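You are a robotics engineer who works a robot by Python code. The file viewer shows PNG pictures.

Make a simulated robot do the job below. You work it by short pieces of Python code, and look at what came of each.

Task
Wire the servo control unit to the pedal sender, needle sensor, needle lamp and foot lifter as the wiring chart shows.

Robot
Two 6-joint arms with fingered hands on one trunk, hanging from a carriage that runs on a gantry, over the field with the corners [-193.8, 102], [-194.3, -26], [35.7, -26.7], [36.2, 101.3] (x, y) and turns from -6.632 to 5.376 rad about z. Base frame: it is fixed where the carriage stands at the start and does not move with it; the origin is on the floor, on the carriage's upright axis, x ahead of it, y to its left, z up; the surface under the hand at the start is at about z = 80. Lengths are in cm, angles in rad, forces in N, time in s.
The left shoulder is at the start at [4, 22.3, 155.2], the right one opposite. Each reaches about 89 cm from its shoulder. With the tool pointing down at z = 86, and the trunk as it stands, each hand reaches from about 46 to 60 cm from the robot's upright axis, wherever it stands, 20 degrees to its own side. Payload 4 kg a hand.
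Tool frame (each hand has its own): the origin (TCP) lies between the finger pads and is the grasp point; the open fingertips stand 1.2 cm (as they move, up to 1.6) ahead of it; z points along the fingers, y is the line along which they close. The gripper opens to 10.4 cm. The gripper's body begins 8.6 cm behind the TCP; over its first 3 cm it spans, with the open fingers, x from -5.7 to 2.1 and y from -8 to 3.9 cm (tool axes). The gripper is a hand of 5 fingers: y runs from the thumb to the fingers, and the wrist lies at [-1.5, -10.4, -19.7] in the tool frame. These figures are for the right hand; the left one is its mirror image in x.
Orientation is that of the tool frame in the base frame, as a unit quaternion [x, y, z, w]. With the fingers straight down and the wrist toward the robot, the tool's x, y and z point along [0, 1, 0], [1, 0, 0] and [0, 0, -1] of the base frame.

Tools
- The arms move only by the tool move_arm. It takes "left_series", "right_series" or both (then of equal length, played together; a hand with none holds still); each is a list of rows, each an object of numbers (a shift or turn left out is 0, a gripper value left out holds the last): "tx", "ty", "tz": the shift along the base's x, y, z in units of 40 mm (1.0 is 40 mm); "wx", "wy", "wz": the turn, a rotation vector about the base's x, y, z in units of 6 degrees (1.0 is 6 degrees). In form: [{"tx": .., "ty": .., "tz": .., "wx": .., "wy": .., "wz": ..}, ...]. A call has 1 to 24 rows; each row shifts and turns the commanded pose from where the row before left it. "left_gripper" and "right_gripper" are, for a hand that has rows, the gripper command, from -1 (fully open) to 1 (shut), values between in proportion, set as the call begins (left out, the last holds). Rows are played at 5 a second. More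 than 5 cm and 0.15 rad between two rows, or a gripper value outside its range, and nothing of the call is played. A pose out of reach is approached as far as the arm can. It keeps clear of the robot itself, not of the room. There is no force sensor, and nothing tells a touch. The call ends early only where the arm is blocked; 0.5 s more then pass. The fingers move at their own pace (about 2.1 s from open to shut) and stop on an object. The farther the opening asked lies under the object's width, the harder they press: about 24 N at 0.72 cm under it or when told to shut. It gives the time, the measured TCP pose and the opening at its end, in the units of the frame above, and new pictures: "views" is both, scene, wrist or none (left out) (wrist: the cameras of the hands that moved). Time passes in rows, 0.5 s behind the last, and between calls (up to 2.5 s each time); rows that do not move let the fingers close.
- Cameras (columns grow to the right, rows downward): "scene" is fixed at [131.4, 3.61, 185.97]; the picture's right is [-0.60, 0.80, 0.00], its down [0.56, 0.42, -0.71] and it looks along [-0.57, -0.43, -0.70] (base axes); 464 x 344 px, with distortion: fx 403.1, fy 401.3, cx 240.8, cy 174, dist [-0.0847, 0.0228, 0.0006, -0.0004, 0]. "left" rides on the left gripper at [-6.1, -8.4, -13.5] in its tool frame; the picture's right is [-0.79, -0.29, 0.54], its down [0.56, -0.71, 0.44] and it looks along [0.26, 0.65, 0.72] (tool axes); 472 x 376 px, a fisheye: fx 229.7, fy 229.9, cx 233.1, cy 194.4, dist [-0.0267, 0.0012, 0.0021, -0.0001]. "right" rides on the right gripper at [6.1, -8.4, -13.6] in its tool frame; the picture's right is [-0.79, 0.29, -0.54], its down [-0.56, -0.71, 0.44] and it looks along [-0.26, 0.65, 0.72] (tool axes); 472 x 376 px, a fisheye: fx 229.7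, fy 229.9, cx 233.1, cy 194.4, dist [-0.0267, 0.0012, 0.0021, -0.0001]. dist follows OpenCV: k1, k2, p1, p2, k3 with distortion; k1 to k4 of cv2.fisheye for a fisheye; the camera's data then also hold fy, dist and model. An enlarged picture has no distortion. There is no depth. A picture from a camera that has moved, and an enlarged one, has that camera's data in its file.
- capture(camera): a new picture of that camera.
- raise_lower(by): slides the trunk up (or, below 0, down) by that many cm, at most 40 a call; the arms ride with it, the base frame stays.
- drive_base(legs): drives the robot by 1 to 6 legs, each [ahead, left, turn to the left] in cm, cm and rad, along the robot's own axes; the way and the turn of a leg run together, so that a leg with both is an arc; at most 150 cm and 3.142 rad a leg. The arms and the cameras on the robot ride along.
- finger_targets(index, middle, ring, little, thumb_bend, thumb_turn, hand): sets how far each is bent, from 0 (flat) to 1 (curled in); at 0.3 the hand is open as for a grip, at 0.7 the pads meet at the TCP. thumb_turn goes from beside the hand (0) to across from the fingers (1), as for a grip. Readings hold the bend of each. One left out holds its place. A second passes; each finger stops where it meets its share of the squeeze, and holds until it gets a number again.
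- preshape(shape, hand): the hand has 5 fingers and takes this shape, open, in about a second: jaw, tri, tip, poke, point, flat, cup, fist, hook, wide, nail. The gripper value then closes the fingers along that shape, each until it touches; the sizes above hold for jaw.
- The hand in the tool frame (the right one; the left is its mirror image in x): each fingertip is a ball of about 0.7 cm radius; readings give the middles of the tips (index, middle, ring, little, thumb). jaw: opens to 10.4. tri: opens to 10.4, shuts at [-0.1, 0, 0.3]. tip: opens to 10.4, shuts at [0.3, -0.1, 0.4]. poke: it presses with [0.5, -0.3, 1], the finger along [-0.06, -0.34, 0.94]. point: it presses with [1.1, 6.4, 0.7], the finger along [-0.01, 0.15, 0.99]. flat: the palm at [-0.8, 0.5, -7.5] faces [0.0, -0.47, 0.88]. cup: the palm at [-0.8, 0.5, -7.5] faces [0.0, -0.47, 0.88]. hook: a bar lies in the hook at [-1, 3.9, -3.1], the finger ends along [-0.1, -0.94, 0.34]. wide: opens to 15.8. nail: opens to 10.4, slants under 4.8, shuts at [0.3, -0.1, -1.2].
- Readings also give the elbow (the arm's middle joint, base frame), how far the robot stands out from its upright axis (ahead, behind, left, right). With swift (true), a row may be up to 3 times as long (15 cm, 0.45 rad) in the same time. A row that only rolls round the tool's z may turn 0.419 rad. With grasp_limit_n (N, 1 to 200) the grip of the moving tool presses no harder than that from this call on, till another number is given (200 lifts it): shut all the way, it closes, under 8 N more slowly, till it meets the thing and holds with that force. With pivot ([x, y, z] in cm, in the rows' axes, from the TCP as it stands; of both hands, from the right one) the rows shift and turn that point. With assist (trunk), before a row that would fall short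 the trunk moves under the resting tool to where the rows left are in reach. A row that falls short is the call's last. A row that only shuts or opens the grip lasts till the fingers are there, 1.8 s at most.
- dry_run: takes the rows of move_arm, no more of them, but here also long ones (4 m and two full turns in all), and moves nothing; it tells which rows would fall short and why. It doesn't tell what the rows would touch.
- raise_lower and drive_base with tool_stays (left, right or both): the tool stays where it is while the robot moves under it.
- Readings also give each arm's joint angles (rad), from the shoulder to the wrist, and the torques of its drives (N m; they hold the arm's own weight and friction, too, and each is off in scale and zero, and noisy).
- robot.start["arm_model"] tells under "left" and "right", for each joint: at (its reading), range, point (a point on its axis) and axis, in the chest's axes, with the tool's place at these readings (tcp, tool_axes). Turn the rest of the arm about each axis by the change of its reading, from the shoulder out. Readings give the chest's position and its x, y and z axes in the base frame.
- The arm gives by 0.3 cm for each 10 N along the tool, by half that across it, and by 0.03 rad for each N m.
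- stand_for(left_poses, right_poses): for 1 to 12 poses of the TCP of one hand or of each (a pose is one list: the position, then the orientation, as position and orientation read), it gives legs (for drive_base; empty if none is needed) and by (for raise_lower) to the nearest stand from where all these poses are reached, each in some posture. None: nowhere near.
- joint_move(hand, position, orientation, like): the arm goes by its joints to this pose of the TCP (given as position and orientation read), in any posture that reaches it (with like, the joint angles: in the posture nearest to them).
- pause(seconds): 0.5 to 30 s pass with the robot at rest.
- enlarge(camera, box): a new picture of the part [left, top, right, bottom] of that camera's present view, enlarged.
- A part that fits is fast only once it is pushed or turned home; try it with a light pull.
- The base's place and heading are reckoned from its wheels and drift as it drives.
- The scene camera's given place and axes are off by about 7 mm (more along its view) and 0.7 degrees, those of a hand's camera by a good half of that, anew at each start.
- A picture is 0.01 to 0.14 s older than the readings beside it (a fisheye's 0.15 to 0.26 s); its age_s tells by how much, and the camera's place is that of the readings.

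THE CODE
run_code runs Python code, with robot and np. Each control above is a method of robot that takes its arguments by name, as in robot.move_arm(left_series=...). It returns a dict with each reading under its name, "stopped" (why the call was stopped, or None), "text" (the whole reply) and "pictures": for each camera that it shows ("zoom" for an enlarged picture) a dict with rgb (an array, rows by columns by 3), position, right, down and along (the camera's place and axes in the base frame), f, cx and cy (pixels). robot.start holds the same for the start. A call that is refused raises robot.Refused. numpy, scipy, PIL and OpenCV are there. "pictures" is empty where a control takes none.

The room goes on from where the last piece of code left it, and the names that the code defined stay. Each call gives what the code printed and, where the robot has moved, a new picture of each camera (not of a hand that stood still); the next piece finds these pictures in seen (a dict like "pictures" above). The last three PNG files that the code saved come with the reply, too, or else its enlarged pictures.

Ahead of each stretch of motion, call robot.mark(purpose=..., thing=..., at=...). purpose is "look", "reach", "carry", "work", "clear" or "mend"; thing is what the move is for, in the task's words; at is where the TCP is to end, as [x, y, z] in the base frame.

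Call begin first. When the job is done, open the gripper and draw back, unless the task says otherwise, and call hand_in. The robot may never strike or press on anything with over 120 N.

Request:
begin()

```text
The code runs in /workdir/runs/start0.
t: 0.0
left_position: [59.21, 42.52, 108.04]
left_orientation: [0.708, 0.707, 0.0, 0.0]
left_opening: 10.39
left_shape: jaw
left_bend: [0.3, 0.3, 0.3, 0.3, 0.3, 0.98]
left_fingertips: [[-1.11, 5.84, 0.28], [0.95, 5.9, 0.37], [3.19, 5.92, 0.04], [5.53, 5.48, -1.81], [-0.05, -5.85, 0.23]]
left_joint angles: [0.37, 0.356, 0.0, 1.344, 0.389, -1.082, -0.089]
left_joint torques: [15.65, 7.68, -0.34, 7.02, -0.44, 0.75, 0.07]
left_elbow: [18.47, 34.0, 126.45]
right_position: [33.04, -45.19, 108.16]
right_orientation: [0.707, 0.707, 0.0, -0.001]
right_opening: 10.35
right_shape: jaw
right_bend: [0.3, 0.3, 0.3, 0.3, 0.3, 0.98]
right_fingertips: [[1.12, 5.83, 0.3], [-0.95, 5.9, 0.41], [-3.04, 5.89, 0.0], [-5.59, 5.52, -1.76], [0.0, -6.01, 0.21]]
right_joint angles: [-0.787, 1.084, 0.0, 2.04, 0.237, -0.546, 0.876]
right_joint torques: [3.2, 5.47, 0.84, 3.61, -1.0, 0.66, -0.07]
right_elbow: [-5.24, -52.78, 141.88]
trunk travel left (down, up): [-72.5, 7.5]
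robot x, y, heading: [0.03, -0.25, 0.005]
stands out: [66.8, 12.6, 48.7, 60.6]
chest position: [0.08, -0.06, 155.35]
chest axes: [[1.0, 0.0, 0.0], [0.0, 1.0, 0.0], [0.0, 0.0, 1.0]]
at 0 s; pictures: scene, right, left
```

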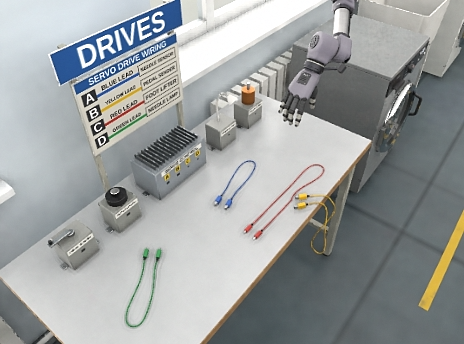

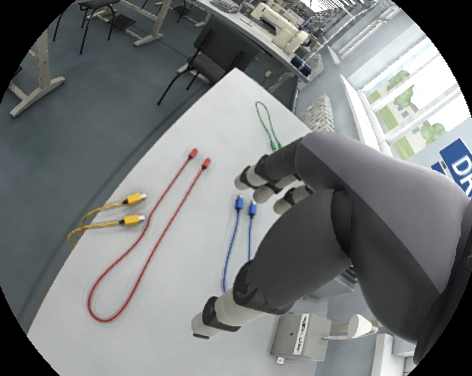

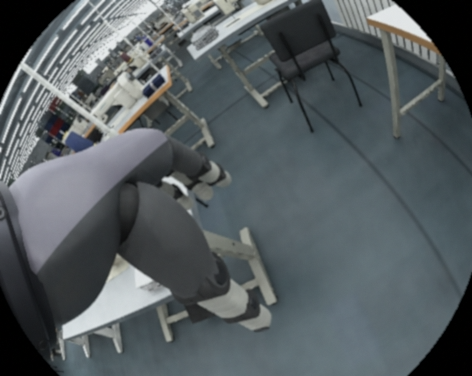

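```python
from PIL import Image
import json
print(robot.start.keys())
print({k:(v if k!='rgb' else v.shape) for k,v in robot.start['pictures']['scene'].items()})
print(robot.start['arm_model'])
r=robot.enlarge(camera='scene',box=[50,0,200,150])
print({k:(v if k!='rgb' else v.shape) for k,v in r['pictures']['zoom'].items()})
r=robot.enlarge(camera='scene',box=[125,120,215,200])
r=robot.enlarge(camera='scene',box=[195,75,275,155])
```

```text
dict_keys(['stopped', 'text', 't', 'left_position', 'left_orientation', 'left_opening', 'left_shape', 'left_bend', 'left_fingertips', 'left_joint angles', 'left_joint torques', 'left_elbow', 'right_position', 'right_orientation', 'right_opening', 'right_shape', 'right_bend', 'right_fingertips', 'right_joint angles', 'right_joint torques', 'right_elbow', 'trunk travel left (down, up)', 'robot x, y, heading', 'stands out', 'chest position', 'chest axes', 'pictures', 'arm_model'])
{'position': array([131.4 ,   3.61, 185.97]), 'right': array([-0.6028,  0.7979,  0.    ]), 'down': array([ 0.5623,  0.4248, -0.7095]), 'along': array([-0.5661, -0.4277, -0.7047]), 'f': 403.1, 'cx': 240.8, 'cy': 174.0, 'fy': 401.3, 'dist': array([-0.0847,  0.0228,  0.0006, -0.0004,  0.    ]), 'model': 'radial', 'age_s': 0.056, 'rgb': (344, 464, 3)}
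{'left': {'at': [0.36914, 0.3557, 0.0, 1.3439, 0.38921, -1.08245, -0.08866], 'range': [[-1.15192, 2.96706], [-0.40143, 2.56563], [0.0, 0.0], [0.03491, 2.51327], [-2.86234, 2.86234], [-2.00713, 2.00713], [-3.00197, 3.00197]], 'point': [[4.0, 15.24, 0.0], [4.0, 22.3, 0.0], [7.49, 25.89, -9.02], [18.46, 34.28, -28.99], [28.56, 36.09, -30.28], [48.8, 43.96, -27.36], [52.11, 43.96, -31.76]], 'axis': [[0.0, -1.0, 0.0], [0.9326, 0.0, 0.3609], [0.0, 0.0, 0.0], [0.1257, -0.9374, -0.3248], [-0.9848, -0.0784, -0.1549], [0.0708, -0.9961, 0.0535], [-0.602, 0.0, 0.7985]], 'slides': [False, False, False, False, False, False, False], 'tcp': [59.25, 42.46, -47.09], 'tool_axes': [[-0.0001, 1.0, -0.0001], [1.0, 0.0001, 0.0002], [0.0002, -0.0001, -1.0]]}, 'right': {'at': [-0.78697, 1.08367, 0.0, 2.04099, 0.23719, -0.54699, 0.87598], 'range': [[-1.15192, 2.96706], [-0.40143, 2.56563], [0.0, 0.0], [0.03491, 2.51327], [-2.86234, 2.86234], [-2.00713, 2.00713], [-3.00197, 3.00197]], 'point': [[4.0, -15.23, 0.0], [4.0, -22.3, 0.0], [0.58, -31.42, -3.41], [-5.27, -52.71, -13.52], [2.51, -51.14, -20.14], [22.72, -46.74, -27.37], [26.03, -46.73, -31.76]], 'axis': [[0.0, -1.0, 0.0], [-0.7061, 0.0, 0.7082], [0.0, 0.0, 0.0], [0.6258, -0.4681, 0.6239], [0.7796, 0.4003, -0.4816], [0.6139, -0.6402, 0.4618], [0.6016, 0.0008, -0.7988]], 'slides': [False, False, False, False, False, False, False], 'tcp': [33.16, -45.22, -47.09], 'tool_axes': [[-0.0006, 1.0, 0.0006], [1.0, 0.0006, -0.0002], [-0.0002, 0.0006, -1.0]]}}
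{'position': array([131.4 ,   3.61, 185.97]), 'right': array([-0.6028,  0.7979,  0.    ]), 'down': array([ 0.5623,  0.4248, -0.7095]), 'along': array([-0.5661, -0.4277, -0.7047]), 'f': 895.0, 'cx': 496.3, 'cy': 401.5, 'age_s': 0.056, 'rgb': (348, 464, 3)}
at 0 s; pictures: 002_zoom.png, 003_zoom.png, 004_zoom.png
```

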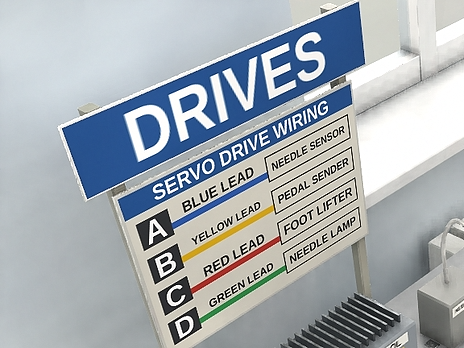

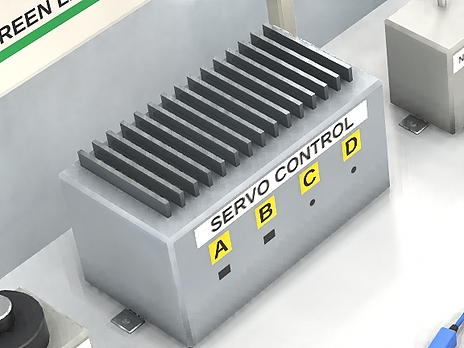

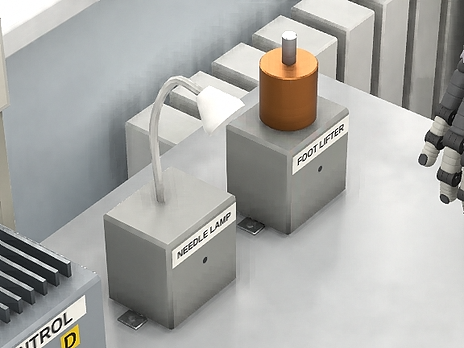

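```python
r=robot.enlarge(camera='scene',box=[40,175,160,275])
r=robot.enlarge(camera='scene',box=[205,175,285,245])
r=robot.enlarge(camera='scene',box=[275,180,355,265])
```

```text
at 0 s; pictures: 005_zoom.png, 006_zoom.png, 007_zoom.png
```

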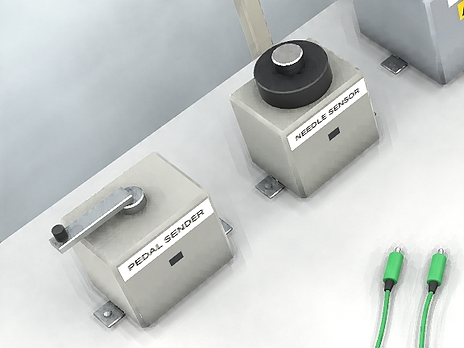

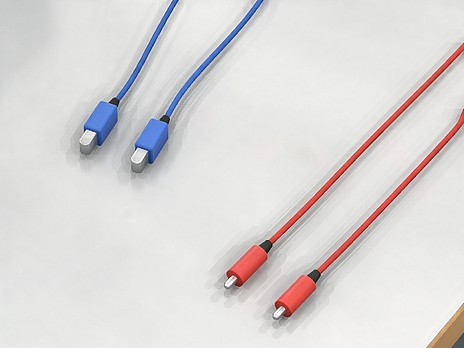

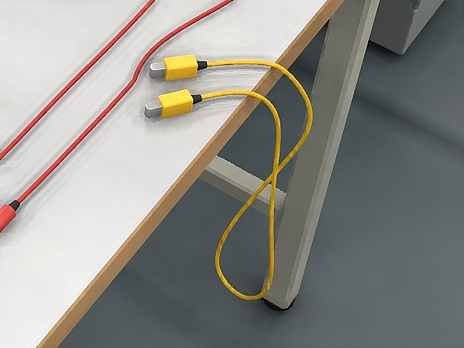

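```python
r=robot.enlarge(camera='scene',box=[120,235,185,285])
r=robot.enlarge(camera='right',box=[100,170,170,240])
r=robot.enlarge(camera='right',box=[175,135,275,225])
```

```text
at 0 s; pictures: 008_zoom.png, 009_zoom.png, 010_zoom.png
```

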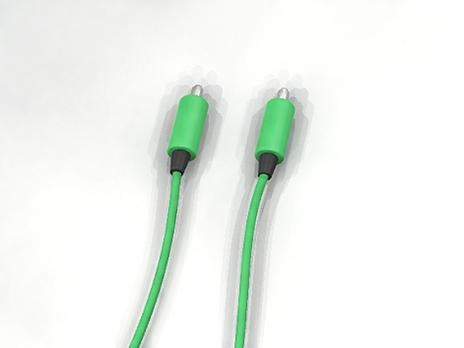

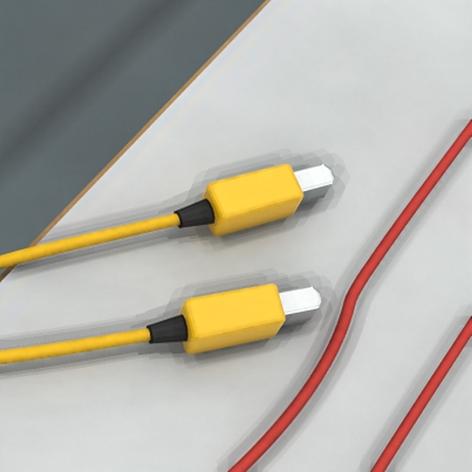

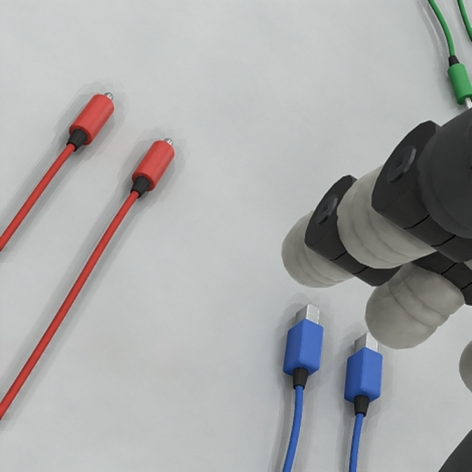

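```python
import cv2, os
from scipy.spatial.transform import Rotation as Rot
np.set_printoptions(precision=3,suppress=True,linewidth=160)
def Kof(p): return np.array([[p['f'],0,p['cx']],[0,p.get('fy',p['f']),p['cy']],[0,0,1.]])
def Rof(p): return np.array([p['right'],p['down'],p['along']],float)
def ray(p,u,v):
    K=Kof(p); pt=np.array([[[u,v]]],float)
    m=p.get('model')
    if m=='radial': xy=cv2.undistortPoints(pt,K,np.array(p['dist'],float))[0,0]
    elif m: xy=cv2.fisheye.undistortPoints(pt,K,np.array(p['dist'],float)[:4])[0,0]
    else: xy=np.array([(u-K[0,2])/K[0,0],(v-K[1,2])/K[1,1]])
    d=Rof(p).T@np.array([xy[0],xy[1],1.]); return np.array(p['position'],float),d/np.linalg.norm(d)
def onz(p,u,v,z):
    o,d=ray(p,u,v); return o+d*(z-o[2])/d[2]
def onplane(p,u,v,P0,n):
    o,d=ray(p,u,v); return o+d*((np.array(P0)-o)@n)/(d@n)
def proj(p,X):
    X=np.atleast_2d(np.array(X,float)); c=(X-p['position'])@Rof(p).T; K=Kof(p); m=p.get('model')
    if m=='radial': return cv2.projectPoints(c,np.zeros(3),np.zeros(3),K,np.array(p['dist'],float))[0][:,0]
    if m: return cv2.fisheye.projectPoints(c[None],np.zeros(3),np.zeros(3),K,np.array(p['dist'],float)[:4])[0][0]
    return np.c_[K[0,0]*c[:,0]/c[:,2]+K[0,2],K[1,1]*c[:,1]/c[:,2]+K[1,2]]
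def tri(rays):
    A=np.zeros((3,3));b=np.zeros(3)
    for o,d in rays:
        M=np.eye(3)-np.outer(d,d);A+=M;b+=M@o
    X=np.linalg.solve(A,b)
    return X,[float(np.linalg.norm(np.cross(X-o,d))) for o,d in rays]
def zoom(cam,box): return robot.enlarge(camera=cam,box=[int(round(b)) for b in box])['pictures']['zoom']
S0=robot.start['pictures']['scene'];R0=robot.start['pictures']['right']
print({k:v for k,v in R0.items() if k!='rgb'})
Z={}
Z['ctl']=zoom('scene',[125,120,215,200]);Z['lamp']=zoom('scene',[195,75,275,155]);Z['ped']=zoom('scene',[40,175,160,275])
Z['br']=zoom('scene',[205,175,285,245]);Z['y']=zoom('scene',[275,180,355,265]);Z['g']=zoom('scene',[120,235,185,285])
Z['ry']=zoom('right',[100,170,170,240]);Z['rbr']=zoom('right',[175,135,275,225])
for n,(a,ua),(b,ub) in [('y1',('y',(181,67)),('ry',(254,199))),('y2',('y',(176,103)),('ry',(233,319))),
   ('r1',('br',(297,295)),('rbr',(92,118))),('r2',('br',(248,264)),('rbr',(154,165))),('b1',('br',(152,141)),('rbr',(303,347))),('b2',('br',(101,123)),('rbr',(364,375)))]:
    print(n,tri([ray(Z[a],*ua),ray(Z[b],*ub)]))
print('table corners',[onz(S0,*u,80) for u in [(0,270),(371,140),(206,343),(262,95)]])
for n,u in [('ctl bl',(193,346)),('ctl br',(390,189)),('ctl back l',(84,277))]: print(n,onz(Z['ctl'],*u,80))
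for n,u in [('lamp bl',(172,329)),('lamp br',(236,277)),('lamp back',(110,298)),('lift bl',(288,235)),('lift br',(345,188))]: print(n,onz(Z['lamp'],*u,80))
for n,u in [('ped bl',(144,327)),('ped br',(233,257)),('ns bl',(306,198)),('ns br',(379,138))]: print(n,onz(Z['ped'],*u,80))
for n,u in [('g1',(187,128)),('g2',(276,130))]: print(n,onz(Z['g'],*u,80.7))
print(os.listdir('.'))
```

```text
{'position': array([ 24.86, -39.08, 121.77]), 'right': array([ 0.289, -0.789,  0.542]), 'down': array([-0.706, -0.558, -0.436]), 'along': array([ 0.647, -0.256, -0.718]), 'f': 229.7, 'cx': 233.1, 'cy': 194.4, 'fy': 229.9, 'dist': array([-0.027,  0.001,  0.002, -0.   ]), 'model': 'fisheye', 'age_s': 0.218}
y1 (array([ 44.53 , -35.259,  82.888]), [0.022124818409736798, 0.022124818409730396])
y2 (array([ 43.168, -36.271,  76.427]), [0.4668109366390416, 0.4668109366390336])
r1 (array([ 65.424, -39.6  ,  80.355]), [0.38241920207661095, 0.3824192020765981])
r2 (array([ 65.28 , -43.721,  80.343]), [0.424210088276206, 0.4242100882762004])
b1 (array([ 60.547, -55.663,  80.371]), [0.5627504882841566, 0.5627504882841589])
b2 (array([ 61.376, -59.657,  80.417]), [0.6337409292510128, 0.6337409292509928])
table corners [array([124.738, -94.565,  80.   ]), array([ -2.041, -29.927,  80.   ]), array([102.69 , -29.618,  80.   ]), array([ -1.713, -84.533,  80.   ])]
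ctl bl [ 73.493 -75.406  80.   ]
ctl br [ 49.595 -74.743  80.   ]
ctl back l [ 73.507 -88.355  80.   ]
lamp bl [ 40.423 -74.942  80.   ]
lamp br [ 30.939 -74.786  80.   ]
lamp back [ 40.522 -82.367  80.   ]
lift bl [ 22.789 -74.629  80.   ]
lift br [ 13.193 -74.539  80.   ]
ped bl [110.092 -76.171  80.   ]
ped br [100.554 -75.811  80.   ]
ns bl [ 91.965 -75.637  80.   ]
ns br [ 82.608 -75.545  80.   ]
g1 [ 92.77  -62.644  80.7  ]
g2 [ 90.399 -59.326  80.7  ]
['now.json', '.link', '.new', '.mark', '.shown', 'printed.txt', 'pics']
at 0 s; pictures: 016_zoom.png, 017_zoom.png, 018_zoom.png
```

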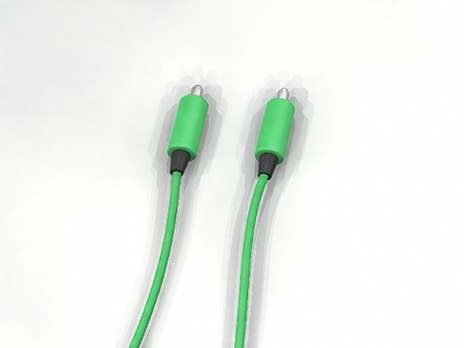

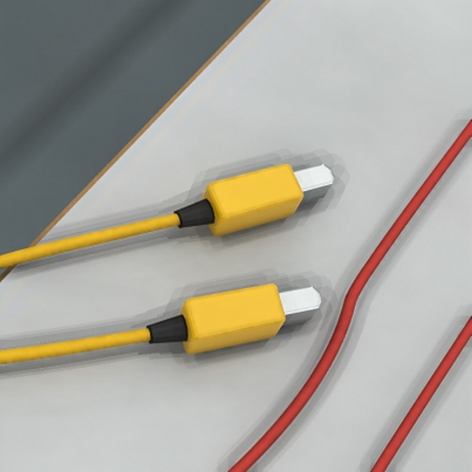

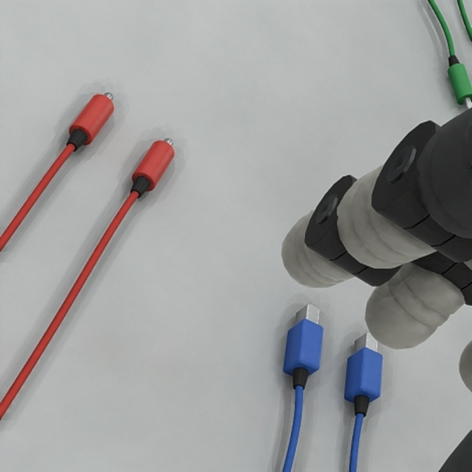

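```python
for n,(a,ua),(b,ub) in [('y1',('y',(181,67)),('ry',(233,319))),('y2',('y',(176,103)),('ry',(254,199)))]:
    print(n,tri([ray(Z[a],*ua),ray(Z[b],*ub)]))
def facey(x): return -74.5+(x-13)*(-1.6/97)
def onface(p,u,v):
    X=onplane(p,u,v,[0,-75,0],np.array([0,1,0.]))
    for i in range(3): X=onplane(p,u,v,[0,facey(X[0]),0],np.array([0,1,0.]))
    return X
for n,k,u in [('A','ctl',(224,272)),('B','ctl',(269,236)),('C','ctl',(312,203)),('D','ctl',(353,170)),('lamp','lamp',(205,260)),('lift','lamp',(320,169)),('ped','ped',(176,258)),('ns','ped',(334,134)),
  ('ctl top l','ctl',(168,243)),('ctl top r','ctl',(383,83)),('lamp top l','lamp',(169,250)),('lift top','lamp',(291,152)),('ped top','ped',(113,264))]:
    print(n,onface(Z[k],*u))
a=zoom('scene',[160,150,205,185])
b=zoom('scene',[208,188,240,215])
c=zoom('right',[260,290,400,376])
```

```text
y1 (array([ 41.909, -36.661,  79.715]), [0.23453246998558216, 0.23453246998559127])
y2 (array([ 45.945, -34.776,  79.941]), [0.23090054654269856, 0.2309005465426799])
A [ 68.993 -75.424  84.958]
B [ 63.799 -75.338  85.001]
C [ 58.653 -75.253  84.896]
D [ 53.526 -75.168  84.957]
lamp [ 35.432 -74.87   84.962]
lift [ 17.697 -74.577  84.97 ]
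ped [105.098 -76.019  84.963]
ns [ 87.096 -75.722  84.85 ]
ctl top l [ 73.717 -75.502  92.017]
ctl top r [ 49.013 -75.094  91.697]
lamp top l [ 40.326 -74.951  89.243]
lift top [ 22.483 -74.656  89.694]
ped top [109.862 -76.098  89.583]
at 0 s; pictures: 019_zoom.png, 020_zoom.png, 021_zoom.png
```

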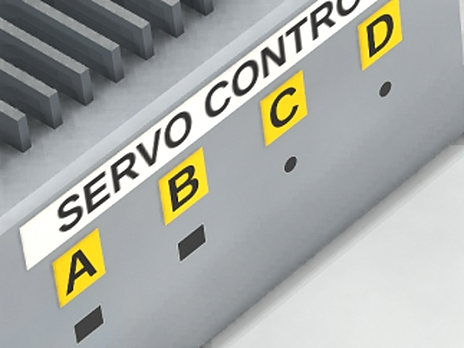

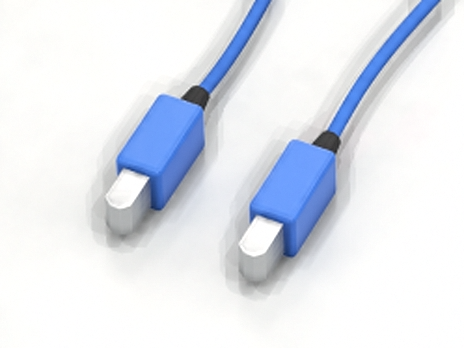

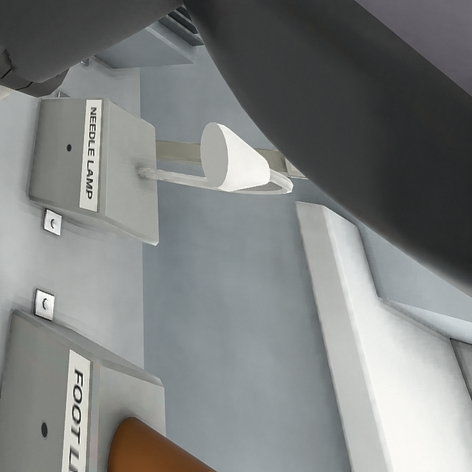

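```python
def save(name,im): Image.fromarray(np.asarray(im,np.uint8)).save(name)
def crop(p,box,s=4):
    """digital crop+upsample of an undistorted zoom picture, as a camera dict"""
    l,t,r,b=[int(x) for x in box]
    im=cv2.resize(p['rgb'][t:b,l:r],None,fx=s,fy=s,interpolation=cv2.INTER_CUBIC)
    q=dict(p);q['rgb']=im;q['f']=p['f']*s
    if 'fy' in p:q['fy']=p['fy']*s
    q['cx']=(p['cx']-l+0.5)*s-0.5;q['cy']=(p['cy']-t+0.5)*s-0.5
    return q
def grid(im,step=50):
    im=np.ascontiguousarray(im).copy()
    for x in range(0,im.shape[1],step):
        cv2.line(im,(x,0),(x,8),(255,0,255),1); cv2.putText(im,str(x),(x+2,18),0,0.35,(255,0,255),1)
    for y in range(0,im.shape[0],step):
        cv2.line(im,(0,y),(8,y),(255,0,255),1); cv2.putText(im,str(y),(10,y+4),0,0.35,(255,0,255),1)
    return im
za=crop(a,[50,200,230,348],5); zb=crop(b,[90,60,370,310],3)
save('za.png',grid(za['rgb']));save('zb.png',grid(zb['rgb']))
zc=zoom('right',[228,188,268,228]); zc=crop(zc,[0,0,472,472],2); save('zc.png',grid(zc['rgb']))
```

```text
at 0 s; pictures: za.png, zb.png, zc.png
```

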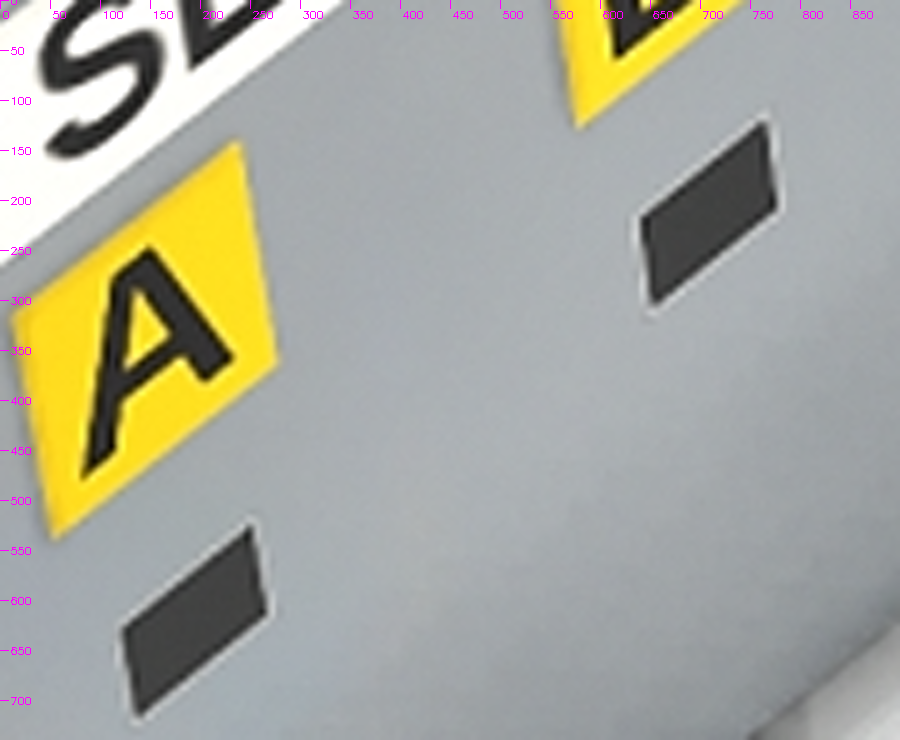

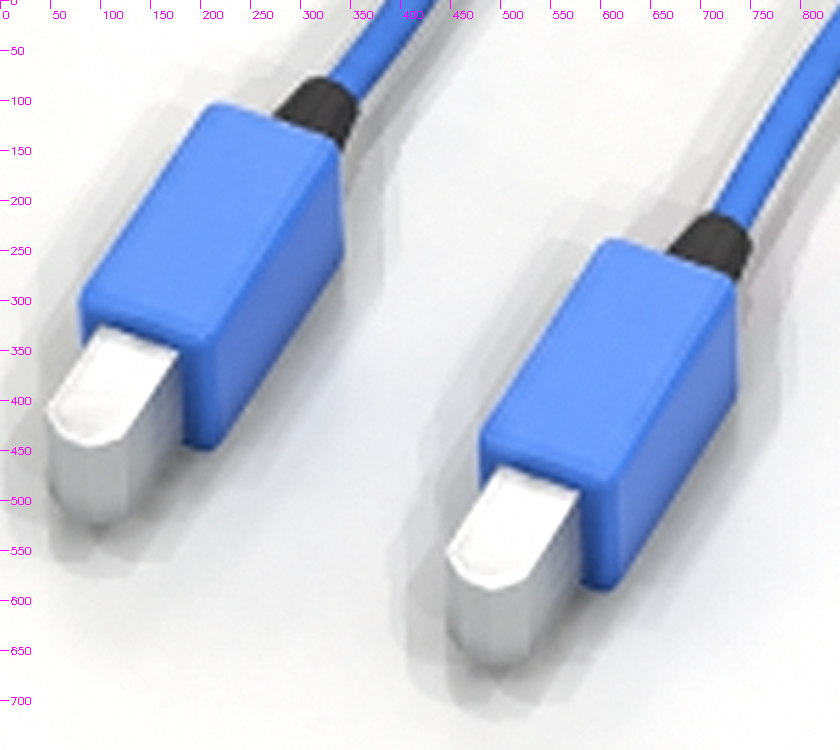

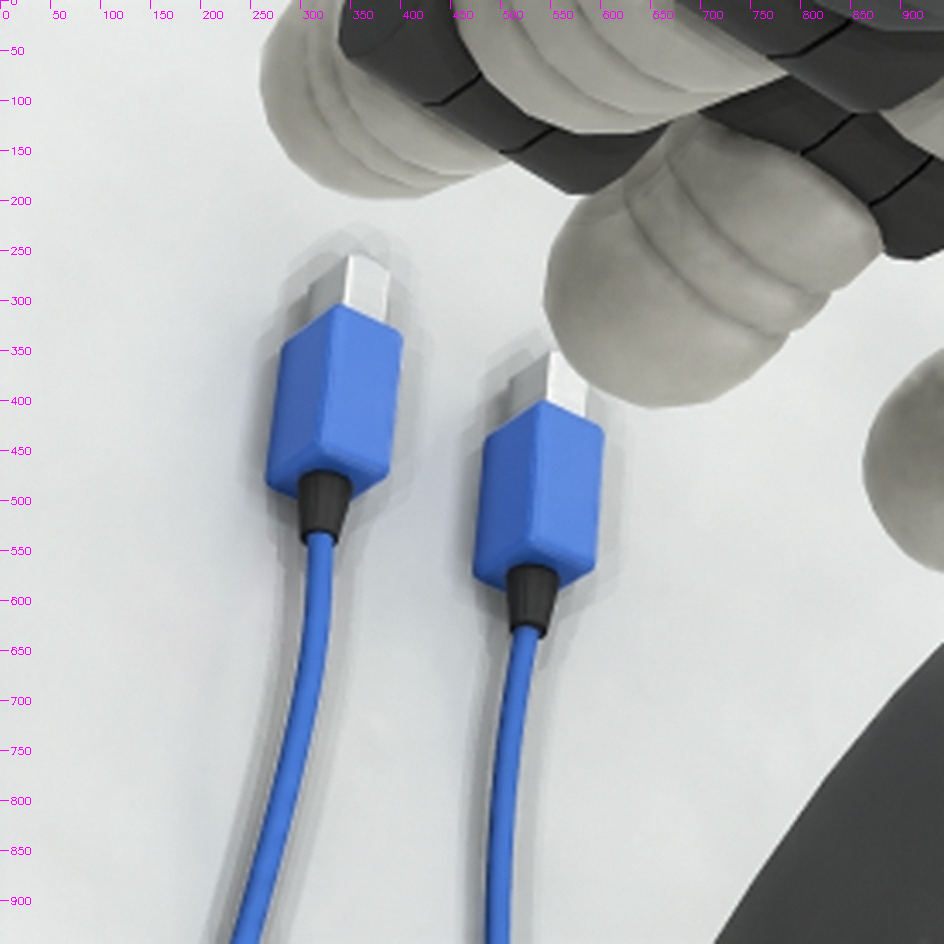

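```python
for u in [(121,630),(252,524),(267,612),(136,719)]: print('A',onface(za,*u))
for u in [(639,216),(766,121),(778,207),(652,306)]: print('B',onface(za,*u))
def height(p,ub,ut,z0=80):
    B=onz(p,*ub,z0);o,d=ray(p,*ut)
    X,e=tri([(o,d),(B,np.array([0,0,1.]))]);return X[2]-z0,e
print('body h',height(zb,(607,592),(603,478)),height(zb,(738,398),(736,280)))
for h in (1.4,1.5):
  P=[onz(zb,*u,80+h) for u in [(478,436),(605,482),(738,277),(606,233)]]
  print(P,[np.linalg.norm(P[i]-P[(i+1)%4]) for i in range(4)])
print('metal h',height(zb,(517,663),(518,578),80.2))
P=[onz(zb,*u,81.25) for u in [(504,466),(581,491),(519,579),(445,552),(475,588)]]
print(P,[np.linalg.norm(P[i]-P[(i+1)%4]) for i in range(4)])
zy=zoom('scene',[290,188,318,212]); zy=crop(zy,[0,0,464,348],2); save('zy.png',grid(zy['rgb']))
zr=zoom('scene',[240,220,270,244]); zr=crop(zr,[0,0,464,348],2); save('zr.png',grid(zr['rgb']))
zg=crop(Z['g'],[140,60,340,220],4); save('zg.png',grid(zg['rgb']))
```

```text
A [ 69.603 -75.434  85.357]
A [ 68.312 -75.412  85.38 ]
A [ 68.32  -75.412  84.491]
A [ 69.618 -75.434  84.463]
B [ 64.428 -75.348  85.404]
B [ 63.136 -75.327  85.358]
B [ 63.145 -75.327  84.49 ]
B [ 64.439 -75.348  84.498]
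body h (np.float64(1.557259032842552), [0.0012324045765757469, 0.0012324045765857595]) (np.float64(1.6083433201594062), [0.00328917357181548, 0.0032891735718258456])
[array([ 62.253, -55.277,  81.4  ]), array([ 61.994, -54.039,  81.4  ]), array([ 59.367, -54.59 ,  81.4  ]), array([ 59.668, -55.865,  81.4  ])] [np.float64(1.2642956307766495), np.float64(2.6843199001474156), np.float64(1.3106330346498376), np.float64(2.651449324916427)]
[array([ 62.319, -55.221,  81.5  ]), array([ 62.061, -53.984,  81.5  ]), array([ 59.436, -54.534,  81.5  ]), array([ 59.736, -55.808,  81.5  ])] [np.float64(1.2630865883832647), np.float64(2.681752892496875), np.float64(1.3093796799260666), np.float64(2.648913751305532)]
metal h (np.float64(1.1595200794651106), [0.019096304848914253, 0.019096304848913902])
[array([ 62.29 , -54.956,  81.25 ]), array([ 62.106, -54.227,  81.25 ]), array([ 63.24 , -54.029,  81.25 ]), array([ 63.391, -54.747,  81.25 ]), array([ 63.556, -54.274,  81.25 ])] [np.float64(0.7519764689864958), np.float64(1.1512376811538572), np.float64(0.7339175323481002), np.float64(1.120295406181988)]
at 0 s; pictures: zy.png, zr.png, zg.png
```

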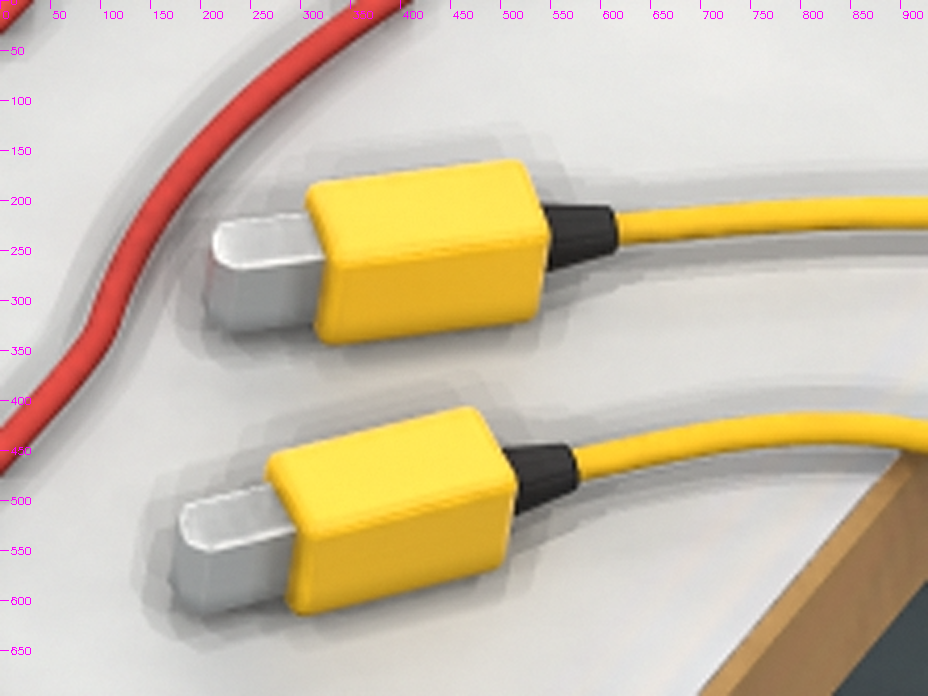

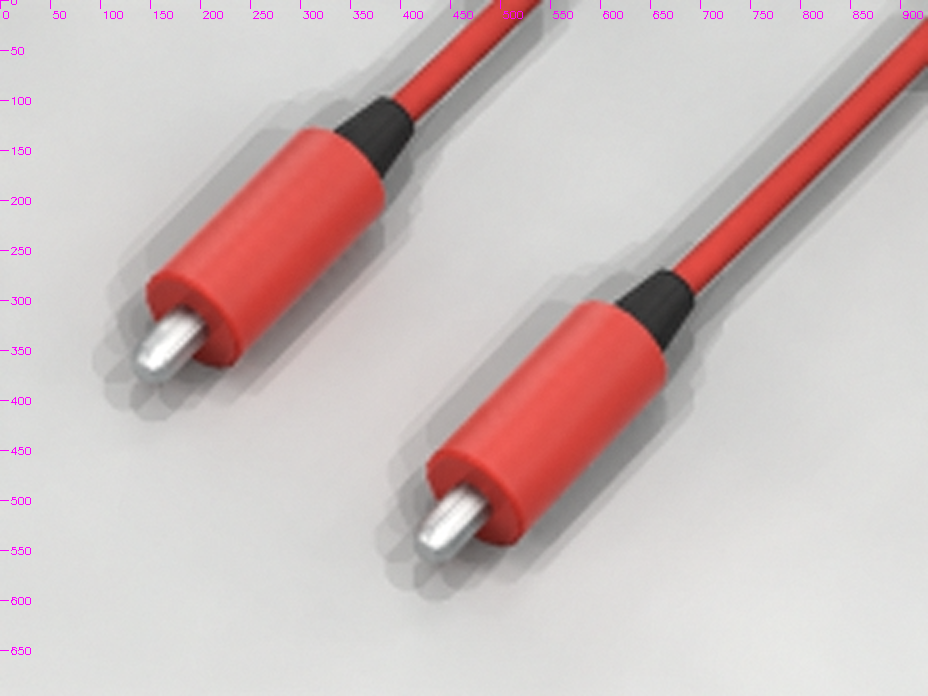

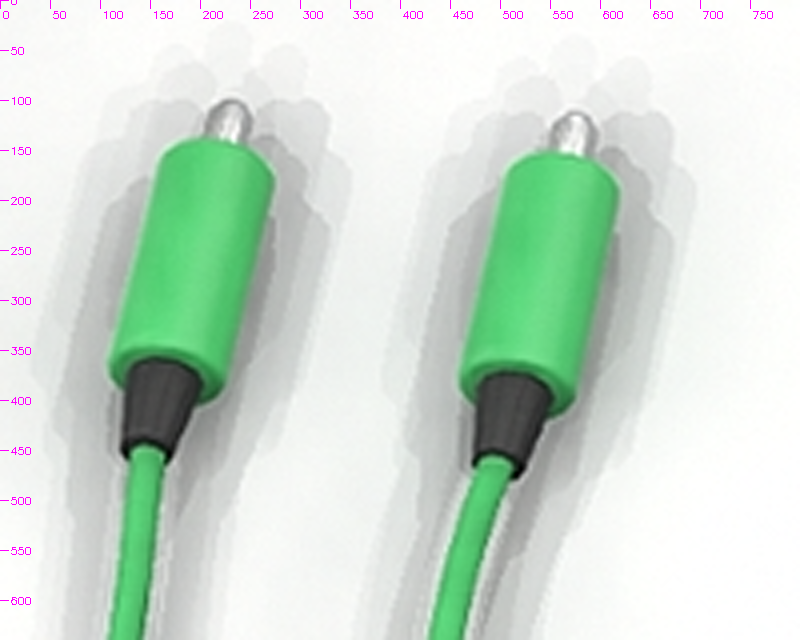

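```python
h=zoom('scene',[265,0,385,130]); 
h2=zoom('scene',[275,25,360,130])
AM=robot.start['arm_model']
def rotv(v): return Rot.from_rotvec(v).as_matrix()
def fk_chest(hand,q,pts=False):
    m=AM[hand];R=np.eye(3);t=np.zeros(3);P=[]
    for i in range(7):
        a=np.array(m['axis'][i],float);p=np.array(m['point'][i],float)
        P.append(R@p+t)
        if np.linalg.norm(a)<0.5: continue
        Ri=rotv(a/np.linalg.norm(a)*(q[i]-m['at'][i])); ti=p-Ri@p
        t=R@ti+t;R=R@Ri
    T=R@np.array(m['tcp'])+t;Rt=R@np.array(m['tool_axes']).T
    return (T,Rt,P) if pts else (T,Rt)
print(fk_chest('right',robot.start['right_joint angles'],True))
for hnd in ('left','right'):
    m=AM[hnd];P=np.array(m['point']);print(np.linalg.norm(np.diff(P,axis=0),axis=1))
    print((P-np.array(m['tcp']))@np.array(m['tool_axes']).T, np.array(m['axis'])@np.array(m['tool_axes']).T)
print([x for x in dir(robot) if not x.startswith('_')])
```

```text
(array([ 33.166, -45.253, -47.099]), array([[-0.001,  1.   ,  0.   ],
       [ 1.   ,  0.001,  0.   ],
       [ 0.   ,  0.   , -1.   ]]), [array([  4.  , -15.23,   0.  ]), array([  4. , -22.3,   0. ]), array([  0.582, -31.422,  -3.408]), array([ -5.263, -52.715, -13.513]), array([  2.514, -51.154, -20.138]), array([ 22.722, -46.767, -27.381]), array([ 26.033, -46.758, -31.77 ])])
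[ 7.06  10.316 24.28  10.342 21.912  5.506]
[[-27.219 -55.243 -47.098]
 [-20.159 -55.243 -47.099]
 [-16.569 -51.754 -38.079]
 [ -8.178 -40.787 -18.107]
 [ -6.369 -30.687 -16.816]
 [  1.499 -10.446 -19.732]
 [  1.499  -7.137 -15.332]] [[-1.    -0.     0.   ]
 [-0.     0.933 -0.361]
 [ 0.     0.     0.   ]
 [-0.937  0.126  0.325]
 [-0.078 -0.985  0.155]
 [-0.996  0.071 -0.053]
 [-0.    -0.602 -0.799]]
[ 7.07  10.32  24.284 10.335 21.911  5.498]
[[ 30.036 -29.151 -47.066]
 [ 22.966 -29.156 -47.07 ]
 [ 13.846 -32.58  -43.665]
 [ -7.447 -38.441 -33.567]
 [ -5.885 -30.659 -26.947]
 [ -1.502 -10.445 -19.719]
 [ -1.497  -7.134 -15.329]] [[-1.    -0.001 -0.001]
 [ 0.001 -0.706 -0.708]
 [ 0.     0.     0.   ]
 [-0.468  0.625 -0.624]
 [ 0.4    0.78   0.482]
 [-0.64   0.613 -0.462]
 [-0.     0.602  0.799]]
['Refused', 'start']
at 0 s; pictures: 025_zoom.png, 026_zoom.png
```

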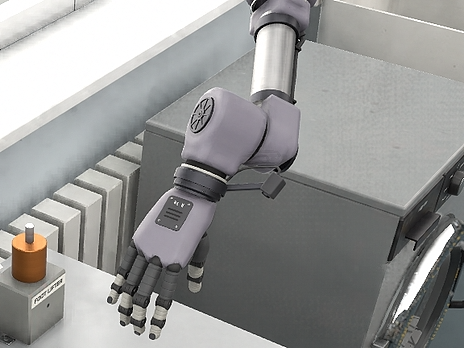

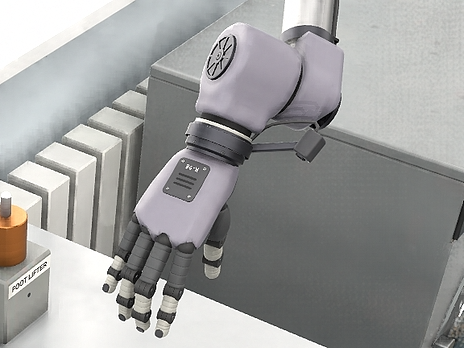

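```python
from scipy.optimize import least_squares
def U(v): v=np.array(v,float);return v/np.linalg.norm(v)
def plug_from(p,ur,uf,z):
    a=onz(p,*ur,z);b=onz(p,*uf,z);return a,b,np.degrees(np.arctan2(*(b-a)[1::-1])),np.linalg.norm(b-a)
print('y1',plug_from(zy,(535,195),(318,222),81.65));print('y2',plug_from(zy,(494,443),(286,495),81.65))
print('b1',plug_from(zb,(672,256),(542,459),81.65));print('b2',plug_from(zb,(277,122),(145,322),81.65))
print('r2',plug_from(zr,(340,172),(192,320),80.7));print('r1',plug_from(zr,(620,345),(475,497),80.7))
print('g1',plug_from(zg,(166,375),(218,170),80.7));print('g2',plug_from(zg,(518,388),(566,185),80.7))
print('r pin',plug_from(zr,(192,320),(150,366),80.7))
# cable paths
for n,us in {'blue':[(219,197),(230,181),(240,166),(249,161),(254,166),(247,179),(231,198)],'red':[(252,224),(280,197),(300,175),(315,165),(323,169),(316,179),(298,190),(288,204),(262,230)],'green':[(145,259),(139,285),(127,310),(130,326),(143,320),(152,295),(157,260)]}.items():
    P=np.array([onz(S0,*u,80.2) for u in us]);print(n,P[:,:2].round(0).tolist(),np.linalg.norm(np.diff(P,axis=0),axis=1).sum())
# obstacles
print('post l',onz(S0,110,188,80),'post r',onz(S0,185,137,80))
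for u in [(60,88),(49,54),(181,0),(182,100),(96,154)]: print(u,onplane(S0,*u,[0,-91,0],np.array([0,1,0.])))
print('lamp shade',[onplane(Z['lamp'],*u,[35.4,0,0],np.array([1.,0,0])) for u in [(226,117),(175,78),(160,203)]])
print('coil',[onplane(Z['lamp'],*u,[17.7,0,0],np.array([1.,0,0])) for u in [(289,35),(289,62)]])
print('fins',[onplane(Z['ctl'],*u,[0,-76.5,0],np.array([0,1.,0])) for u in [(168,202),(351,66)]])
JI=[0,1,3,4,5,6]
def chest_of(st):
    x,y,hd,z=st;return np.array([x,y,z]),rotv([0,0,hd])
def ik(hand,T,R,st,q0=None,tries=12,seed=0):
    c,Rc=chest_of(st);Tc=Rc.T@(np.array(T)-c);Rl=Rc.T@R
    rg=np.array(AM[hand]['range'])[JI];rs=np.random.RandomState(seed);out=[]
    def full(x): q=np.zeros(7);q[JI]=x;return q
    def f(x):
        t,r=fk_chest(hand,full(x));return np.r_[t-Tc,20*Rot.from_matrix(r@Rl.T).as_rotvec()]
    seeds=[np.array(q0)[JI]] if q0 is not None else [rg[:,0]+rs.rand(6)*(rg[:,1]-rg[:,0]) for i in range(tries)]
    for s in seeds:
        r=least_squares(f,np.clip(s,rg[:,0]+1e-4,rg[:,1]-1e-4),bounds=(rg[:,0],rg[:,1]),max_nfev=60)
        if r.cost<1e-3:
            q=full(r.x)
            if not any(np.abs(q-o).max()<0.05 for o in out): out.append(q)
    return out
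def toolR(hand,p,w,th):
    p=U(p);w=U(np.array(w)-p*(np.array(w)@p));z=np.cos(th)*w+np.sin(th)*p;x=np.cos(th)*p-np.sin(th)*w
    if hand=='left':x=-x
    return np.c_[x,np.cross(z,x),z]
import time;t0=time.time()
R=toolR('right',[0,-1,0],[1,0,0],np.radians(28))
for st in [(35,-25,0,130),(35,-25,-0.4,130)]:
  for x in (105,87,69,64): print(st,x,ik('right',[x,-74,85],R,st))
print(time.time()-t0)
```

```text
y1 (array([ 41.978, -35.141,  81.65 ]), array([ 43.945, -37.013,  81.65 ]), np.float64(-43.58101782912285), np.float64(2.7153709085052644))
y2 (array([ 45.725, -33.499,  81.65 ]), array([ 47.915, -35.048,  81.65 ]), np.float64(-35.262285053889016), np.float64(2.682618092214393))
b1 (array([ 59.698, -55.078,  81.65 ]), array([ 62.286, -54.514,  81.65 ]), np.float64(12.29563858241441), np.float64(2.6487697759914224))
b2 (array([ 60.581, -58.935,  81.65 ]), array([ 63.163, -58.356,  81.65 ]), np.float64(12.648736897439383), np.float64(2.6456515314126277))
r2 (array([ 64.258, -43.049,  80.7  ]), array([ 66.967, -43.147,  80.7  ]), np.float64(-2.0755826785506377), np.float64(2.7099175183348776))
r1 (array([ 64.335, -39.083,  80.7  ]), array([ 67.031, -39.165,  80.7  ]), np.float64(-1.7519238356612543), np.float64(2.6975897410985312))
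g1 (array([ 93.876, -61.855,  80.7  ]), array([ 91.594, -63.419,  80.7  ]), np.float64(-145.56989260726334), np.float64(2.767058502143291))
g2 (array([ 91.596, -58.551,  80.7  ]), array([ 89.327, -60.079,  80.7  ]), np.float64(-146.0517333774738), np.float64(2.735326515460666))
r pin (array([ 66.967, -43.147,  80.7  ]), array([ 67.769, -43.142,  80.7  ]), np.float64(0.4229238001650155), np.float64(0.80215527028484))
blue [[60.0, -60.0], [52.0, -62.0], [43.0, -63.0], [39.0, -62.0], [40.0, -59.0], [47.0, -57.0], [58.0, -56.0]] 43.795720112186785
red [[63.0, -43.0], [47.0, -43.0], [34.0, -43.0], [25.0, -41.0], [26.0, -37.0], [32.0, -37.0], [41.0, -39.0], [48.0, -39.0], [63.0, -39.0]] 79.30326500974262
green [[94.0, -62.0], [102.0, -56.0], [109.0, -53.0], [112.0, -49.0], [108.0, -48.0], [101.0, -51.0], [92.0, -58.0]] 45.73162389279406
post l [ 80.7   -94.267  80.   ] post r [ 42.786 -92.171  80.   ]
(60, 88) [ 87.259 -91.    127.292]
(49, 54) [ 87.024 -91.    137.37 ]
(181, 0) [ 38.374 -91.    135.637]
(182, 100) [ 43.071 -91.     98.969]
(96, 154) [ 83.3   -91.    100.314]
lamp shade [array([ 35.4  , -72.186, 101.752]), array([ 35.4  , -77.647, 103.448]), array([ 35.4  , -80.026,  89.101])]
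coil [array([ 17.7  , -78.548,  98.501]), array([ 17.7  , -78.501,  95.596])]
fins [array([ 72.199, -76.5  ,  94.629]), array([ 51.208, -76.5  ,  94.286])]
(35, -25, 0, 130) 105 [array([ 0.554,  0.186,  0.   ,  0.744, -0.45 , -0.493, -2.373])]
(35, -25, 0, 130) 87 [array([-0.079,  0.299,  0.   ,  1.58 , -0.301, -0.73 , -2.359])]
(35, -25, 0, 130) 69 [array([-0.681,  0.501,  0.   ,  1.905, -0.572, -0.627, -1.82 ])]
(35, -25, 0, 130) 64 [array([-0.858,  0.582,  0.   ,  1.923, -0.773, -0.593, -1.52 ]), array([-0.873,  1.048,  0.   ,  2.16 ,  2.721,  0.9  ,  1.706])]
(35, -25, -0.4, 130) 105 []
(35, -25, -0.4, 130) 87 [array([ 0.283, -0.146,  0.   ,  1.258, -0.321, -0.631, -2.914])]
(35, -25, -0.4, 130) 69 [array([-0.207,  0.004,  0.   ,  1.844, -0.108, -0.717, -3.002])]
(35, -25, -0.4, 130) 64 [array([-0.347,  0.082,  0.   ,  1.945, -0.074, -0.681, -2.952])]
6.117127180099487
at 0 s; pictures: none, as the robot has not moved
```

```python
def _rod(a,t):
    K=np.array([[0,-a[2],a[1]],[a[2],0,-a[0]],[-a[1],a[0],0]]);return np.eye(3)+np.sin(t)*K+(1-np.cos(t))*K@K
MM={}
for h_ in ('left','right'):
    m=AM[h_];MM[h_]=dict(a=[U(m['axis'][i]) for i in JI],p=[np.array(m['point'][i],float) for i in JI],at=np.array(m['at'])[JI],rg=np.array(m['range'])[JI],tcp=np.array(m['tcp']),R=Rot.from_matrix(np.array(m['tool_axes']).T).as_matrix())
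def fk6(hand,x):
    m=MM[hand];R=np.eye(3);t=np.zeros(3);P=[];A=[]
    for i in range(6):
        P.append(R@m['p'][i]+t);A.append(R@m['a'][i])
        Ri=_rod(m['a'][i],x[i]-m['at'][i]);t=R@(m['p'][i]-Ri@m['p'][i])+t;R=R@Ri
    return R@m['tcp']+t,R@m['R'],np.array(P),np.array(A)
def logR(R):
    c=np.clip((np.trace(R)-1)/2,-1,1);a=np.arccos(c);v=np.array([R[2,1]-R[1,2],R[0,2]-R[2,0],R[1,0]-R[0,1]])
    if a>3.0: return Rot.from_matrix(R).as_rotvec()
    return v/2 if a<1e-6 else v*a/(2*np.sin(a))
def ik6(hand,T,R,st,x0,it=40):
    c,Rc=chest_of(st);Tc=Rc.T@(np.array(T,float)-c);Rl=Rc.T@R;rg=MM[hand]['rg'];x=np.array(x0,float)
    for k in range(it):
        t,r,P,A=fk6(hand,x);e=np.r_[Tc-t,20*logR(Rl@r.T)]
        J=np.r_[np.cross(A,t-P).T,20*A.T]
        if np.linalg.norm(e)<0.02: return x,np.linalg.svd(J,compute_uv=False)[-1]
        d=np.linalg.solve(J.T@J+0.3*np.eye(6),J.T@e);mx=np.abs(d).max()
        if mx>0.5:d*=0.5/mx
        x=np.clip(x+d,rg[:,0],rg[:,1])
    return None,0
def margin(hand,x): rg=MM[hand]['rg'];return np.minimum(x-rg[:,0],rg[:,1]-x).min()
def armpts(hand,x,st):
    c,Rc=chest_of(st);t,r,P,A=fk6(hand,x);P=P@Rc.T+c;A=A@Rc.T
    fe=P[3]+A[3]*((P[4]-P[3])@A[3])
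    return dict(sh=P[1],el=P[2],fe=fe,wr=P[4])
def dirv(deg): return np.array([np.cos(np.radians(deg)),np.sin(np.radians(deg)),0])
TH=np.radians(27);DN=np.array([0,0,-1.])
poses={'b':([61.5,-57,81.5],toolR('right',dirv(12),DN,TH)),'y':([45,-35,81.5],toolR('right',dirv(-40),DN,TH)),
 'A':([69,-73,85],toolR('right',[0,-1,0],[1,0,0],TH)),'Ap':([69,-66,88],toolR('right',[0,-1,0],[1,0,0],TH)),'NS':([87,-73.5,85],toolR('right',[0,-1,0],[1,0,0],TH)),
 'B':([64,-73,85],toolR('right',[0,-1,0],[1,0,0],TH)),'P':([105,-74,85],toolR('right',[0,-1,0],[1,0,0],TH))}
seeds=[np.array([-0.3,0.4,1.7,-0.4,-0.6,-2.0]),np.array([-0.5,0.5,1.9,0.3,-0.6,-0.5])]
res=[]
t0=time.time()
for x in (15,25,34):
 for y in (-25,-15,-5):
  for hd in (-0.4,-0.2,0,0.2):
   for z in (125,135,145):
    st=(x,y,hd,z);row={}
    for n,(T,R) in poses.items():
        q,s=ik6('right',T,R,st,seeds[1] if n in 'by' else seeds[0])
        row[n]=(None if q is None else (round(margin('right',q),2),round(s,1)))
    res.append((st,row))
print(time.time()-t0)
def sc(row,keys): return min((-1 if row[k] is None else min(row[k][0],row[k][1]/15)) for k in keys)
for keys in (['b','A','Ap','NS'],['b','A','Ap','NS','y','B'],list(poses)):
    print(keys)
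    for st,row in sorted(res,key=lambda r:-sc(r[1],keys))[:6]: print(st,{k:(None if v is None else (float(v[0]),float(v[1]))) for k,v in row.items()})
```

```text
6.614682912826538
['b', 'A', 'Ap', 'NS']
(15, -25, 0.2, 125) {'b': (0.48, 8.9), 'y': None, 'A': (0.71, 7.9), 'Ap': (0.56, 8.6), 'NS': (0.64, 6.7), 'B': (0.6, 6.6), 'P': None}
(25, -15, 0, 125) {'b': (0.38, 7.7), 'y': None, 'A': (0.7, 6.3), 'Ap': (0.5, 7.2), 'NS': (0.39, 7.0), 'B': (0.44, 3.7), 'P': None}
(15, -15, 0.2, 125) {'b': (0.49, 6.9), 'y': None, 'A': (0.67, 5.5), 'Ap': (0.66, 6.1), 'NS': (0.49, 5.8), 'B': (0.35, 2.7), 'P': None}
(25, -25, 0.2, 135) {'b': (0.46, 7.8), 'y': None, 'A': (0.59, 4.7), 'Ap': (0.62, 6.0), 'NS': (0.82, 4.6), 'B': (0.44, 4.4), 'P': None}
(34, -25, 0.2, 135) {'b': (0.34, 6.6), 'y': None, 'A': (0.32, 4.3), 'Ap': (0.35, 5.0), 'NS': (0.87, 5.0), 'B': (0.19, 4.4), 'P': (0.63, 2.6)}
(25, -25, 0.2, 125) {'b': (0.28, 8.0), 'y': None, 'A': (0.39, 4.8), 'Ap': (0.34, 6.4), 'NS': (0.82, 7.9), 'B': (0.16, 3.4), 'P': (0.44, 2.9)}
['b', 'A', 'Ap', 'NS', 'y', 'B']
(25, -5, 0.2, 135) {'b': (0.37, 6.9), 'y': (0.09, 9.6), 'A': (0.57, 1.3), 'Ap': (0.42, 2.9), 'NS': (0.1, 1.8), 'B': (0.38, 2.2), 'P': None}
(34, -5, 0.2, 135) {'b': (0.08, 5.9), 'y': (0.0, 8.8), 'A': (0.25, 3.0), 'Ap': (0.07, 4.1), 'NS': (0.86, 0.7), 'B': (0.11, 3.9), 'P': None}
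(15, -25, -0.4, 125) {'b': None, 'y': None, 'A': (0.02, 6.7), 'Ap': None, 'NS': None, 'B': None, 'P': None}
(15, -25, -0.4, 135) {'b': None, 'y': None, 'A': (0.25, 3.3), 'Ap': (0.11, 4.1), 'NS': None, 'B': (0.11, 4.4), 'P': None}
(15, -25, -0.4, 145) {'b': (0.12, 4.1), 'y': None, 'A': None, 'Ap': (0.27, 1.2), 'NS': None, 'B': None, 'P': None}
(15, -25, -0.2, 125) {'b': (0.05, 8.3), 'y': None, 'A': (0.22, 7.5), 'Ap': (0.17, 7.7), 'NS': (0.34, 2.0), 'B': (0.22, 7.9), 'P': None}
['b', 'y', 'A', 'Ap', 'NS', 'B', 'P']
(15, -25, -0.4, 125) {'b': None, 'y': None, 'A': (0.02, 6.7), 'Ap': None, 'NS': None, 'B': None, 'P': None}
(15, -25, -0.4, 135) {'b': None, 'y': None, 'A': (0.25, 3.3), 'Ap': (0.11, 4.1), 'NS': None, 'B': (0.11, 4.4), 'P': None}
(15, -25, -0.4, 145) {'b': (0.12, 4.1), 'y': None, 'A': None, 'Ap': (0.27, 1.2), 'NS': None, 'B': None, 'P': None}
(15, -25, -0.2, 125) {'b': (0.05, 8.3), 'y': None, 'A': (0.22, 7.5), 'Ap': (0.17, 7.7), 'NS': (0.34, 2.0), 'B': (0.22, 7.9), 'P': None}
(15, -25, -0.2, 135) {'b': (0.14, 6.9), 'y': None, 'A': (0.4, 4.3), 'Ap': (0.28, 5.1), 'NS': None, 'B': (0.37, 4.9), 'P': None}
(15, -25, -0.2, 145) {'b': (0.23, 4.9), 'y': None, 'A': (0.44, 0.9), 'Ap': (0.36, 1.7), 'NS': None, 'B': (0.55, 0.7), 'P': None}
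at 0 s; pictures: none, as the robot has not moved
```

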